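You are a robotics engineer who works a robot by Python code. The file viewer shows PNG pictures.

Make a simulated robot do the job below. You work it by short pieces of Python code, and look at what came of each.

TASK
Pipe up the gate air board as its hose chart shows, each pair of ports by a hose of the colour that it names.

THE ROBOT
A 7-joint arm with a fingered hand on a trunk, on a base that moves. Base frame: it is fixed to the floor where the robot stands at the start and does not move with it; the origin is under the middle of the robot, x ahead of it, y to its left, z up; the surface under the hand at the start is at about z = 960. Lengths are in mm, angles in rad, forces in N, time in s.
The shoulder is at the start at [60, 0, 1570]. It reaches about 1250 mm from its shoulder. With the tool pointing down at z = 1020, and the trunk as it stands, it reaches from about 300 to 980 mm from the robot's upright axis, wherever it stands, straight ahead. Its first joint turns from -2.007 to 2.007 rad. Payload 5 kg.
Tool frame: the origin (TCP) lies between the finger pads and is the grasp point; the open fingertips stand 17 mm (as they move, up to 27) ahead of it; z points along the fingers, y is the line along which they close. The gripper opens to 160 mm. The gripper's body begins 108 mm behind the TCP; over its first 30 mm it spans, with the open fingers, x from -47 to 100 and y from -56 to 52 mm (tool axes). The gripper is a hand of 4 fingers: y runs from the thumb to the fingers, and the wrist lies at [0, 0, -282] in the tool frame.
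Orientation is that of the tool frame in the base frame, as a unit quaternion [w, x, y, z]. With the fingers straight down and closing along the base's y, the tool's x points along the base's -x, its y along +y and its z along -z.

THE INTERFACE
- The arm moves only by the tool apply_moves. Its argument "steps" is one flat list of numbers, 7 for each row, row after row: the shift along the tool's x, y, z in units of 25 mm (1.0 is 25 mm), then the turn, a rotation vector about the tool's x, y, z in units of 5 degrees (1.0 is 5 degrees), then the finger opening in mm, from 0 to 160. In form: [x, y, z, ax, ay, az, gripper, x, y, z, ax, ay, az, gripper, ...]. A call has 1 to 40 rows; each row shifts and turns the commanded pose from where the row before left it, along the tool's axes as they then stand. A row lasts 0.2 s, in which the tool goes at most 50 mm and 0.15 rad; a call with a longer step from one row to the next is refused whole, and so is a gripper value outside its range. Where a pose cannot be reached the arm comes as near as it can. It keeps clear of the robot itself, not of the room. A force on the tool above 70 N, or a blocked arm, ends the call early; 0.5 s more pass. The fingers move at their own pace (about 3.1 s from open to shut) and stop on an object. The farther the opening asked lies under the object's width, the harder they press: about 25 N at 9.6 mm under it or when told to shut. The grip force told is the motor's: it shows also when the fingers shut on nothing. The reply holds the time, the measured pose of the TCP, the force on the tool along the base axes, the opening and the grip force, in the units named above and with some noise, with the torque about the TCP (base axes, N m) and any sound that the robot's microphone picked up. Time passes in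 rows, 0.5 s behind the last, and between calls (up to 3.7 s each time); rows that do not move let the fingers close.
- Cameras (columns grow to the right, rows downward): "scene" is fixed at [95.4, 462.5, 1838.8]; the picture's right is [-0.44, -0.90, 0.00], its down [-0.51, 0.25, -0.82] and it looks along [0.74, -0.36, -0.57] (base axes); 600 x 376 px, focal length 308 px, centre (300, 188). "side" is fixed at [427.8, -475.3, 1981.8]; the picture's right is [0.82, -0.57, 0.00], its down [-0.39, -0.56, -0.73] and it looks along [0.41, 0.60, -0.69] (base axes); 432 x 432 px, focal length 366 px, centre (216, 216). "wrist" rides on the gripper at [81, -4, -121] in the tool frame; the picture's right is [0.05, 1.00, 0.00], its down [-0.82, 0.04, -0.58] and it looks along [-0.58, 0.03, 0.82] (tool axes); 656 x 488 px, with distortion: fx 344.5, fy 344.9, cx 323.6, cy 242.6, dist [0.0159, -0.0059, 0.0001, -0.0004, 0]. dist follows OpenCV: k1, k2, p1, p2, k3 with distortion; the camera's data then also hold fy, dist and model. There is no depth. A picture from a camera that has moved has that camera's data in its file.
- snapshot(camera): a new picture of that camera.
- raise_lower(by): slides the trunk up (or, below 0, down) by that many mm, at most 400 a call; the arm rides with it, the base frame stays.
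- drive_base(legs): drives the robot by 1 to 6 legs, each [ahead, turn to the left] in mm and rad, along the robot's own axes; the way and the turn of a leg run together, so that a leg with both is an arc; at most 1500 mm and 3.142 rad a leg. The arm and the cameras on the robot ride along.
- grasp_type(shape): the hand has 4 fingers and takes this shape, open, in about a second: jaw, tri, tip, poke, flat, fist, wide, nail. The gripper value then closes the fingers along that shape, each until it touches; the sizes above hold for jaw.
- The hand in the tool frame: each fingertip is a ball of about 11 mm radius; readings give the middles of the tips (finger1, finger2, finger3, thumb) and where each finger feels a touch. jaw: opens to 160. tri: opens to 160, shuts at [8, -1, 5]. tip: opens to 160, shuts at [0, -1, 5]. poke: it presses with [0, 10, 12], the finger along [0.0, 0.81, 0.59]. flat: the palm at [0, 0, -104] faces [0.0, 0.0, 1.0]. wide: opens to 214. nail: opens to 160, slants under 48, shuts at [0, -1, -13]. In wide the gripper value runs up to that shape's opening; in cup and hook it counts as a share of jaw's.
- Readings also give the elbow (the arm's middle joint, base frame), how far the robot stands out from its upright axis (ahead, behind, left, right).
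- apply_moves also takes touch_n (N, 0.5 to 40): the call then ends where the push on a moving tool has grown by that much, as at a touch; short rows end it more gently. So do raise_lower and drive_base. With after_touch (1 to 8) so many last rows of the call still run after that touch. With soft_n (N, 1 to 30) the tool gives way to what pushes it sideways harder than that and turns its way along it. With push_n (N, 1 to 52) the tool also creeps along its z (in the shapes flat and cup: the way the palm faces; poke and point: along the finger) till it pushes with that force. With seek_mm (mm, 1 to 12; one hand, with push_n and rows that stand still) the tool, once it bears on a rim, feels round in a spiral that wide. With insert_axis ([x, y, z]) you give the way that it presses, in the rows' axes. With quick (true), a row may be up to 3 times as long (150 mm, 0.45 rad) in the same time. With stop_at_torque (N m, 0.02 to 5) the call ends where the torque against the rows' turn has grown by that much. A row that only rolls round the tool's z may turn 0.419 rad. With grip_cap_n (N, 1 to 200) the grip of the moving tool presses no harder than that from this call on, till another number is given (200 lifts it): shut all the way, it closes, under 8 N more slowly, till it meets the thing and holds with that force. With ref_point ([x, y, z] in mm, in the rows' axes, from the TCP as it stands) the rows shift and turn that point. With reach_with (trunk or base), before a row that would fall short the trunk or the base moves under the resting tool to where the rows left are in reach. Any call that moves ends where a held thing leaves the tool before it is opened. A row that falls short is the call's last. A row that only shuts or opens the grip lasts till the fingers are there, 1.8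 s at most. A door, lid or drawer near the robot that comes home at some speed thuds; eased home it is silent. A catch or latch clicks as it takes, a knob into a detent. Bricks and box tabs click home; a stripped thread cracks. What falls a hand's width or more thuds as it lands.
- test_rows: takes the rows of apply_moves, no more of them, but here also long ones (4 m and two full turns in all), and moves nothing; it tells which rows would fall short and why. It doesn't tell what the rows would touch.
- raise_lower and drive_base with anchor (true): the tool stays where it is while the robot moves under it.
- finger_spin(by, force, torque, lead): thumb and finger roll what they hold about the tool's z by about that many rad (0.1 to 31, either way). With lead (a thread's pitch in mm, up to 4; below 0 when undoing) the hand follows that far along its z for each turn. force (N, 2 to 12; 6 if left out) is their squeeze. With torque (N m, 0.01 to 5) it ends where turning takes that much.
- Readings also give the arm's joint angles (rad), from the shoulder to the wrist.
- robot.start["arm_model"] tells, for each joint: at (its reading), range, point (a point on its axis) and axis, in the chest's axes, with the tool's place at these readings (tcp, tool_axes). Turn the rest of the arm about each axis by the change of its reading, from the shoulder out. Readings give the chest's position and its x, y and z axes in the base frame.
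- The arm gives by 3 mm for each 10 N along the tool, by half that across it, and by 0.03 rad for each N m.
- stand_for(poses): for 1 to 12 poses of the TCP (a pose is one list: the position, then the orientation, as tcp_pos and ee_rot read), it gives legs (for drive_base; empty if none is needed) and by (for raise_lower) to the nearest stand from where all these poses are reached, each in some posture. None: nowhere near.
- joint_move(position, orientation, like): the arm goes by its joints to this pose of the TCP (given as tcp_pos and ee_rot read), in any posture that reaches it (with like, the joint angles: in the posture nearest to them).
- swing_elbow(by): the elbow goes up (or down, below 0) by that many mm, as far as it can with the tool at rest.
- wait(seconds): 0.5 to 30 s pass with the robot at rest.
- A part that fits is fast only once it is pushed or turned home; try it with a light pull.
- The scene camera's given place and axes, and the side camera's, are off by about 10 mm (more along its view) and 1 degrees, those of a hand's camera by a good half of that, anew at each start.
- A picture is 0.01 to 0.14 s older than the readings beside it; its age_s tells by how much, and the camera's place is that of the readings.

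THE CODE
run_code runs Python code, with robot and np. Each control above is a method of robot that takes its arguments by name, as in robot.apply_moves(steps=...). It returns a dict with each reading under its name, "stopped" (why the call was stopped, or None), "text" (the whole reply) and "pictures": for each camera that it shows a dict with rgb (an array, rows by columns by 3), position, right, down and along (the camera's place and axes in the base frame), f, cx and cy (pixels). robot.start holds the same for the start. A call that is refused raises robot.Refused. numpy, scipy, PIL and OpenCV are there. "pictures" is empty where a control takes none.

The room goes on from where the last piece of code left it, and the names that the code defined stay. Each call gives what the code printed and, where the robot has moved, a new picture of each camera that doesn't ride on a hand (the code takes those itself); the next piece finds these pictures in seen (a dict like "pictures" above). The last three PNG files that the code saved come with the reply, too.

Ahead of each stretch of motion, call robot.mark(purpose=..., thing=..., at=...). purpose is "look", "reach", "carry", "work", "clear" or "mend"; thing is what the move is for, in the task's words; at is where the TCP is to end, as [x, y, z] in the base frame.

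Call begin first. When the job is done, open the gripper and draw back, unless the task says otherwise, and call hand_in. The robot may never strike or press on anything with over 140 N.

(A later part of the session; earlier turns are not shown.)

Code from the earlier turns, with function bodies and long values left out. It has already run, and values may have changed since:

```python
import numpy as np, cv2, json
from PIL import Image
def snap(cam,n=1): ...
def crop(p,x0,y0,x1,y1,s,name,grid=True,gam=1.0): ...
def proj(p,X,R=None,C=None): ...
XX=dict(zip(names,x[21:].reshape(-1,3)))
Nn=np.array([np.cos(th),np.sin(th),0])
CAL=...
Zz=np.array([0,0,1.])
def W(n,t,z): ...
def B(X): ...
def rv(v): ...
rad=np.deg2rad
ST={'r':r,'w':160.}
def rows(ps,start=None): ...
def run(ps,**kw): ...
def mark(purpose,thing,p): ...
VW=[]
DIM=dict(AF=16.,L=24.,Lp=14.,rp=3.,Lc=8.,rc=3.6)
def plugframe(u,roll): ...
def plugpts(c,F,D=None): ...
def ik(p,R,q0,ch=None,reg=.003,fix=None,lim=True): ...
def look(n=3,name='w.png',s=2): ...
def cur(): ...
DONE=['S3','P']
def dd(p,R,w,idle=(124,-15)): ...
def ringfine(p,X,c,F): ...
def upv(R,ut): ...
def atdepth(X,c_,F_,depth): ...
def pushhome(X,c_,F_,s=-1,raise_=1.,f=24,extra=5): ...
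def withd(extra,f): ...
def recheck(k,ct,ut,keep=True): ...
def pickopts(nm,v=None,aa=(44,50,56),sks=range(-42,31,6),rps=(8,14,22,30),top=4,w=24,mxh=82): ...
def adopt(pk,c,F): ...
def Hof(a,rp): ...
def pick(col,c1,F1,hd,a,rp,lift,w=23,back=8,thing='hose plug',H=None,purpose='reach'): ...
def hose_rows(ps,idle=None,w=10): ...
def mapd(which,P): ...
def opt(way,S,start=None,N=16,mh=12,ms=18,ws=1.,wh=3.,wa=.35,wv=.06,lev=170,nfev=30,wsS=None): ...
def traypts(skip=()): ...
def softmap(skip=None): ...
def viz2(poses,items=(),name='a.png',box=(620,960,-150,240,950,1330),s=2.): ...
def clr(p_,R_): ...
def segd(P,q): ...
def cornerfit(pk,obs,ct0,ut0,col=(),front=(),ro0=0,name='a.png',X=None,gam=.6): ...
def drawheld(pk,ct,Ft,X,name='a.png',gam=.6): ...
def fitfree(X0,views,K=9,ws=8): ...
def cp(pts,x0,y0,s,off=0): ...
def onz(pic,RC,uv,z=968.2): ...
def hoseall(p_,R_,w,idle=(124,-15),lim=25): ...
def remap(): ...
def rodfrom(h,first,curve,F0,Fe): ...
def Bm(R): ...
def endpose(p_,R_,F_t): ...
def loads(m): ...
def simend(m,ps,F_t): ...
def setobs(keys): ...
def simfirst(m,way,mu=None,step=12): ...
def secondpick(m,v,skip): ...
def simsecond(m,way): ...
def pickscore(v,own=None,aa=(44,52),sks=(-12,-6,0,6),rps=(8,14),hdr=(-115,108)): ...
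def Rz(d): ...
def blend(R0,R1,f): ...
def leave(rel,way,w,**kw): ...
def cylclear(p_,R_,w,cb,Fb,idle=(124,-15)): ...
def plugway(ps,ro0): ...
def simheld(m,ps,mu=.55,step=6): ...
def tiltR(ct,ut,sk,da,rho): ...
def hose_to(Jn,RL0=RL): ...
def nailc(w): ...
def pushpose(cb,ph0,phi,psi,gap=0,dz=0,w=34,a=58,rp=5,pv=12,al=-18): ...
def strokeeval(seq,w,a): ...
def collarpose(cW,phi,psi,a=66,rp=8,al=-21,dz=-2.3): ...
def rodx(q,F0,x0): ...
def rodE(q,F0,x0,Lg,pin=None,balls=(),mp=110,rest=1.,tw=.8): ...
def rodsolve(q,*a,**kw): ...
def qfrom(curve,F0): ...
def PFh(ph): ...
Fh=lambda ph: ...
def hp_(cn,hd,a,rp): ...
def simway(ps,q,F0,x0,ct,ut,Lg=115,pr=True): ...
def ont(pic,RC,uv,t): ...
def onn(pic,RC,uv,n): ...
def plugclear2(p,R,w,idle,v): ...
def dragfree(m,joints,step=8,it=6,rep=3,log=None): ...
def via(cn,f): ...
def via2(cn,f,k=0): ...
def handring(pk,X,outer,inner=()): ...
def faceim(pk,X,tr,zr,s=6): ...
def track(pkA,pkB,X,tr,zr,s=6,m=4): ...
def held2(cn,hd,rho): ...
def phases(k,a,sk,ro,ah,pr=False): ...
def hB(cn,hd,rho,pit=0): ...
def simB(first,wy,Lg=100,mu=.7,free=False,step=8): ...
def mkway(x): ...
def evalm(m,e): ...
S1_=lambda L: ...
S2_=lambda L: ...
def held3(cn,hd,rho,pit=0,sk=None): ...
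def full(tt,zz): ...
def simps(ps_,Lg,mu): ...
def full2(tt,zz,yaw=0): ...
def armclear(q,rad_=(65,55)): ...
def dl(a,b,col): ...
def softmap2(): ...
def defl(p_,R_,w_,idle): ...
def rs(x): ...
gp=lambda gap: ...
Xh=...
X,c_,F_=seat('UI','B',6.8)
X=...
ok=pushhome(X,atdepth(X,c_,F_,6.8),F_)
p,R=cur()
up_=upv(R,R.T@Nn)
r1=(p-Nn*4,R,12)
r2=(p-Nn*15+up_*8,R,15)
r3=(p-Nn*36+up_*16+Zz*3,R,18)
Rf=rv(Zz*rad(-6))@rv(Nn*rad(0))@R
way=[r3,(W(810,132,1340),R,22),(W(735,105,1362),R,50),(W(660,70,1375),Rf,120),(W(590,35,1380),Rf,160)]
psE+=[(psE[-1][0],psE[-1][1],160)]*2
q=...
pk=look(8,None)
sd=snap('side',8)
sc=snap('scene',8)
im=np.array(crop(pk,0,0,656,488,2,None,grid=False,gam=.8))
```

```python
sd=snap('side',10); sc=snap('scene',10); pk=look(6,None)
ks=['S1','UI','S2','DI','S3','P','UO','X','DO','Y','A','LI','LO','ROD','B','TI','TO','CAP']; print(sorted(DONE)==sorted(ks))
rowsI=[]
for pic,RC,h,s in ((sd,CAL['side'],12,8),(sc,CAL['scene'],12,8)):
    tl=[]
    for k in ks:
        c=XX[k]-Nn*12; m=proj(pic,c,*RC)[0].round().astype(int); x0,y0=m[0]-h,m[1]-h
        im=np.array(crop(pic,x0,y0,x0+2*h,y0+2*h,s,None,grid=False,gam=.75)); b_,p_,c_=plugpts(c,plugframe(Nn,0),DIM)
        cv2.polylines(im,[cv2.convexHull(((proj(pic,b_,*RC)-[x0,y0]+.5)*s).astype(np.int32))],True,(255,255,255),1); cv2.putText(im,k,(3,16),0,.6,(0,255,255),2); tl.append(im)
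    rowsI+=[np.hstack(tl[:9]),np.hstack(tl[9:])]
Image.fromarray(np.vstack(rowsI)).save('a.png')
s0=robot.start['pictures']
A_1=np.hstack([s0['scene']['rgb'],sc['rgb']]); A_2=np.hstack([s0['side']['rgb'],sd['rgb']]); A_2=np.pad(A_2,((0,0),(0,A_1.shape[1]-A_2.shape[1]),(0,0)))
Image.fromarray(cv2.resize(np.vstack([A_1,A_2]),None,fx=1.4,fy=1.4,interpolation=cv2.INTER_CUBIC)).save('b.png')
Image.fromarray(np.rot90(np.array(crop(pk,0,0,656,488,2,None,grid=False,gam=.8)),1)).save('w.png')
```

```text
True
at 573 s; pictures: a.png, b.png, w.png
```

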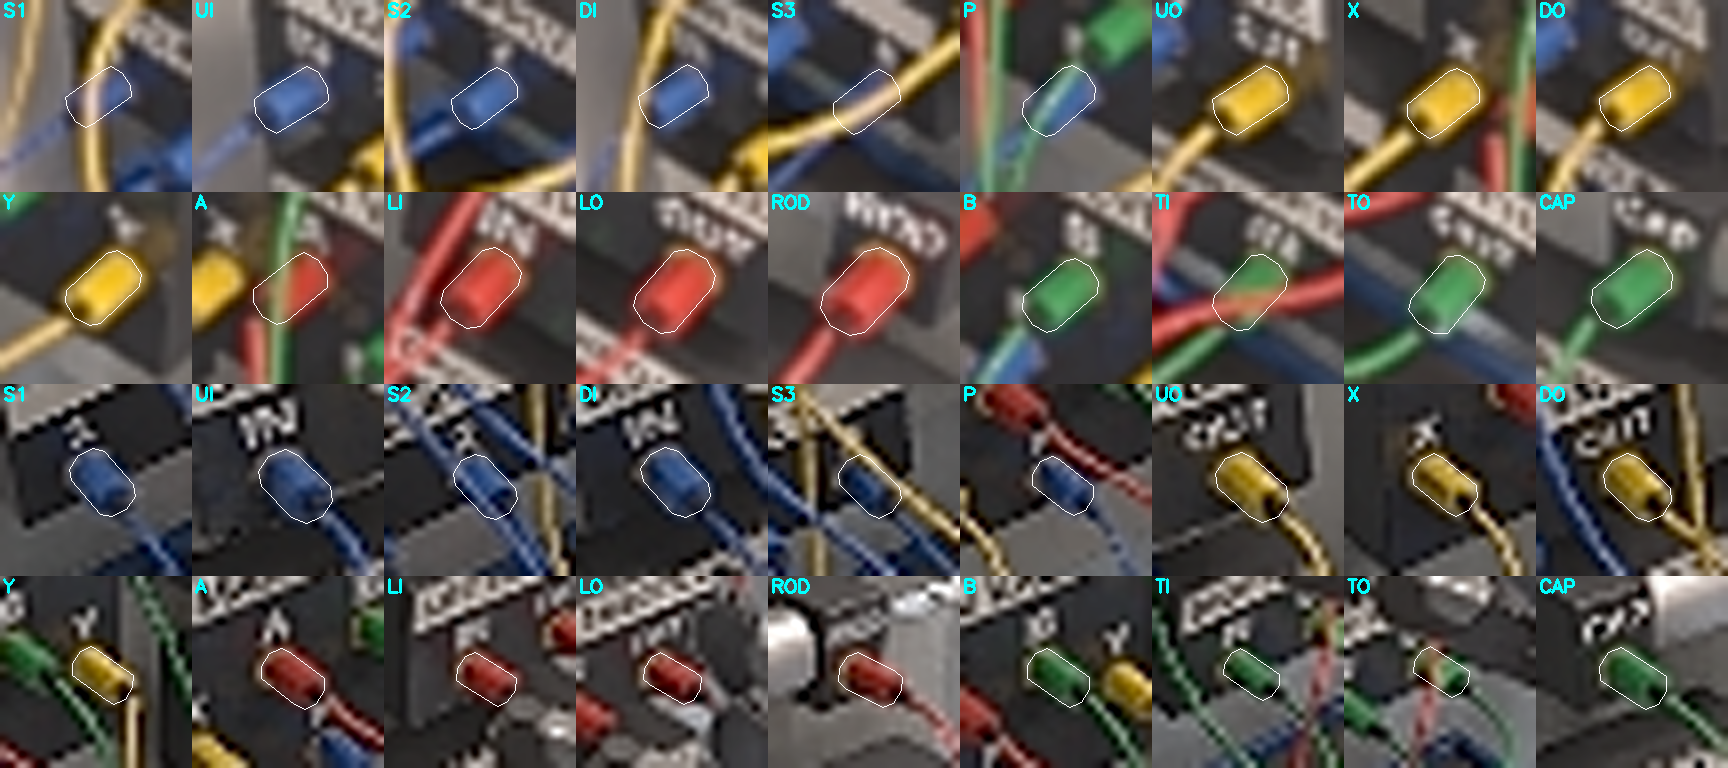

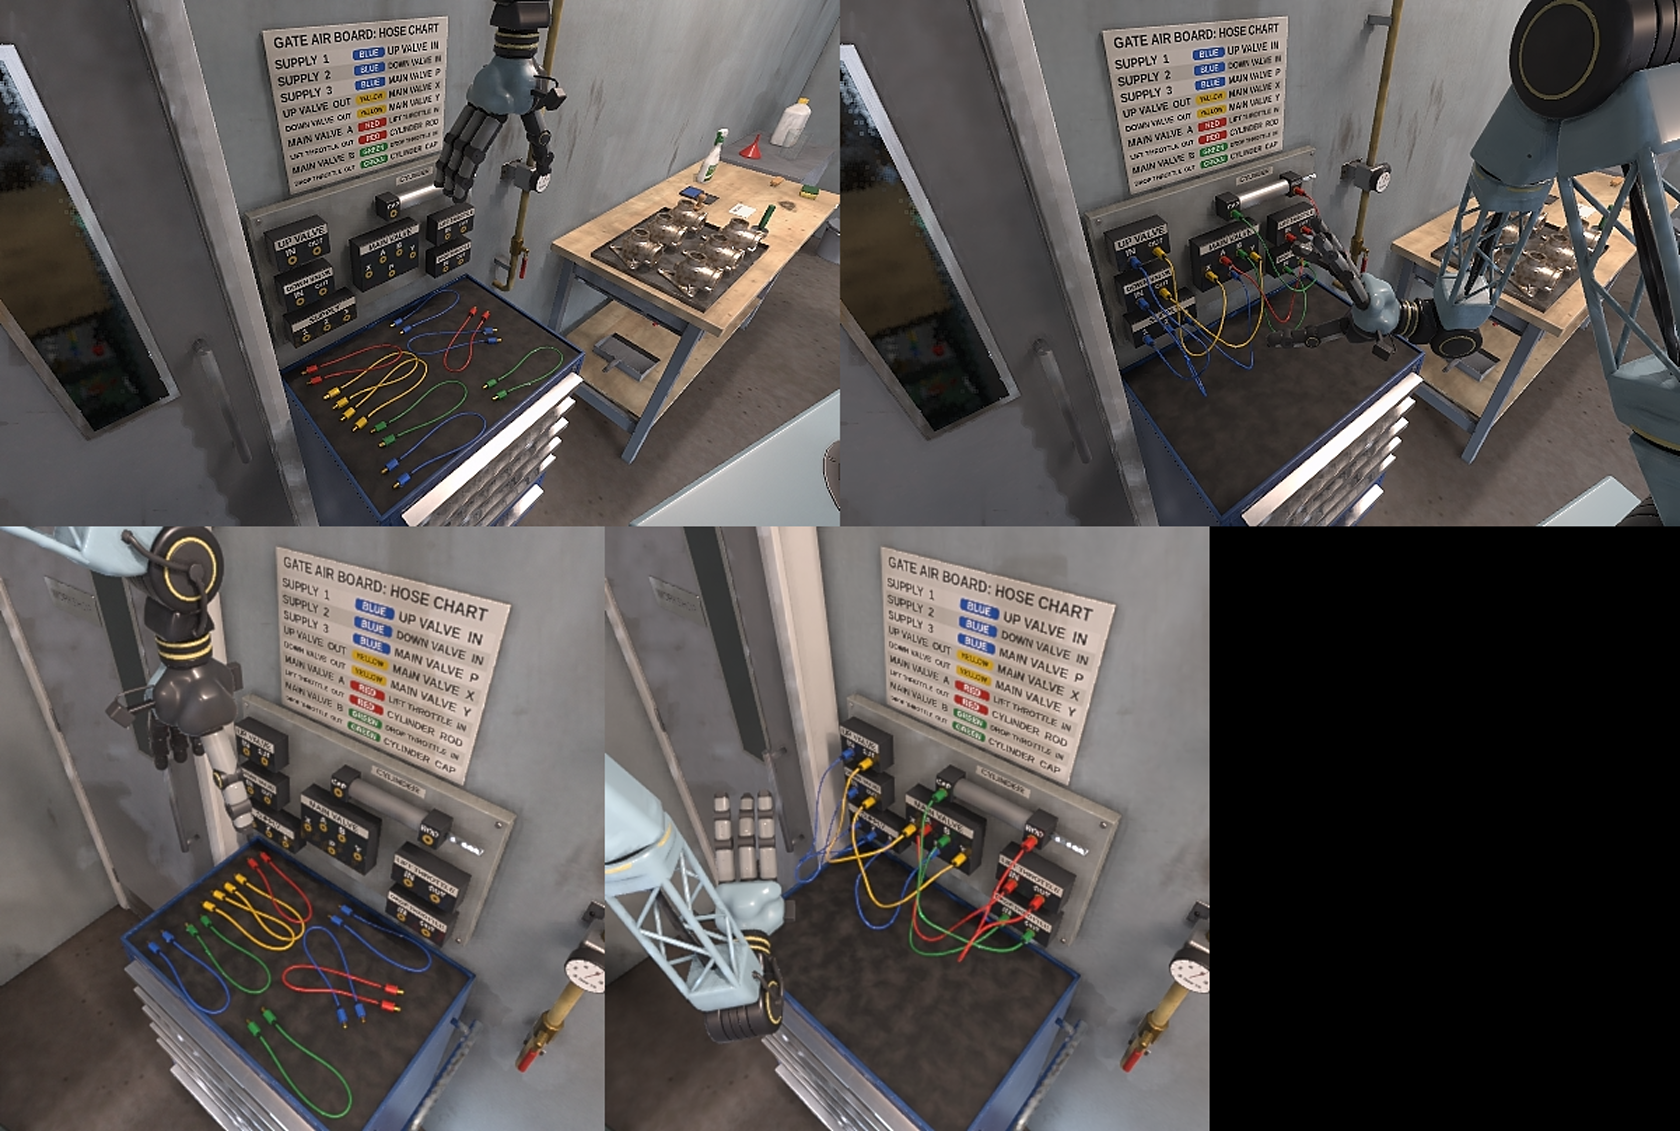

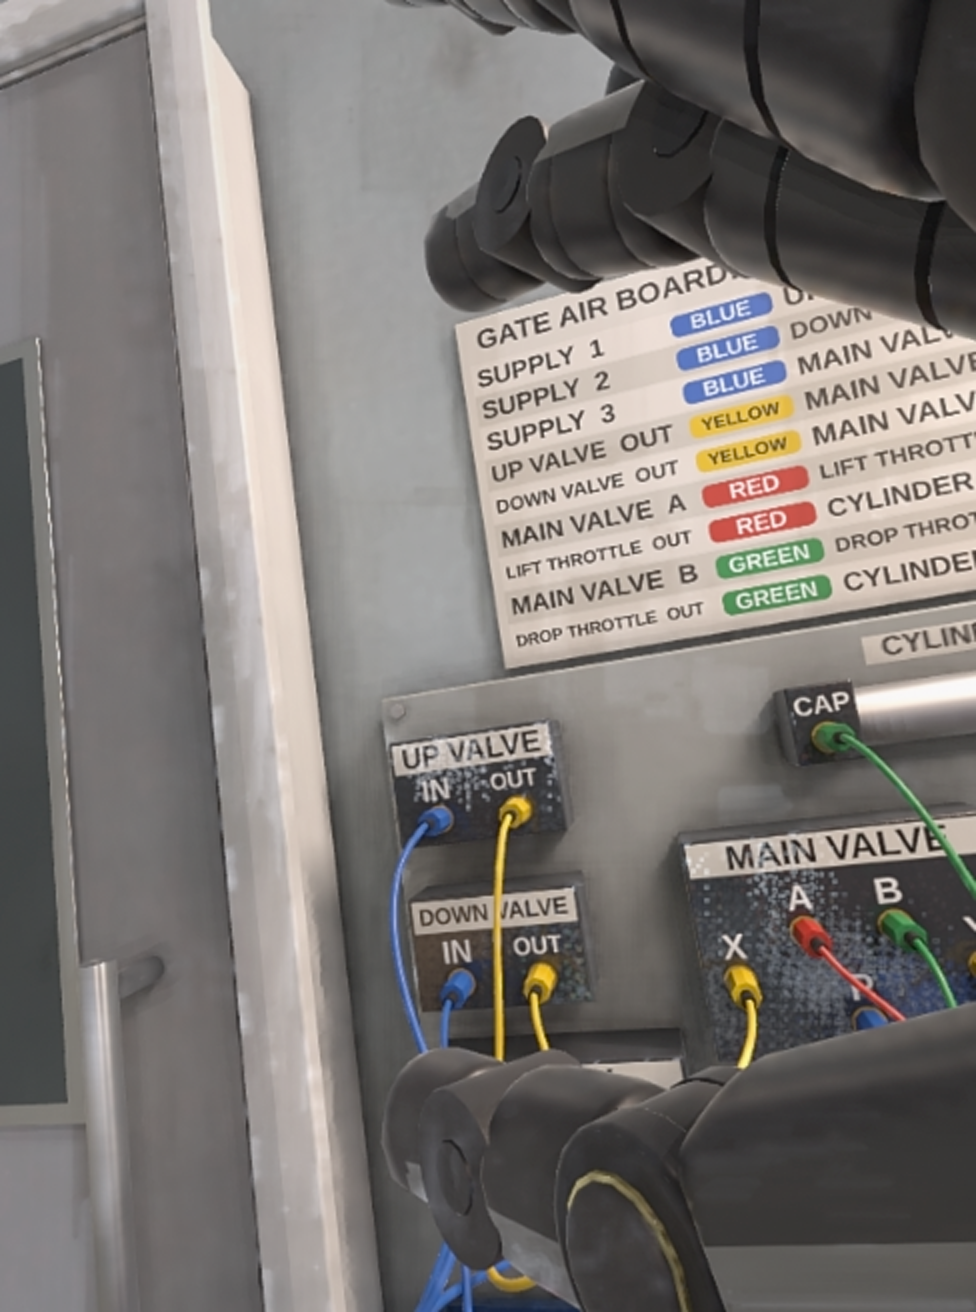

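Request:
hand_in()

```text
Handed in.
```

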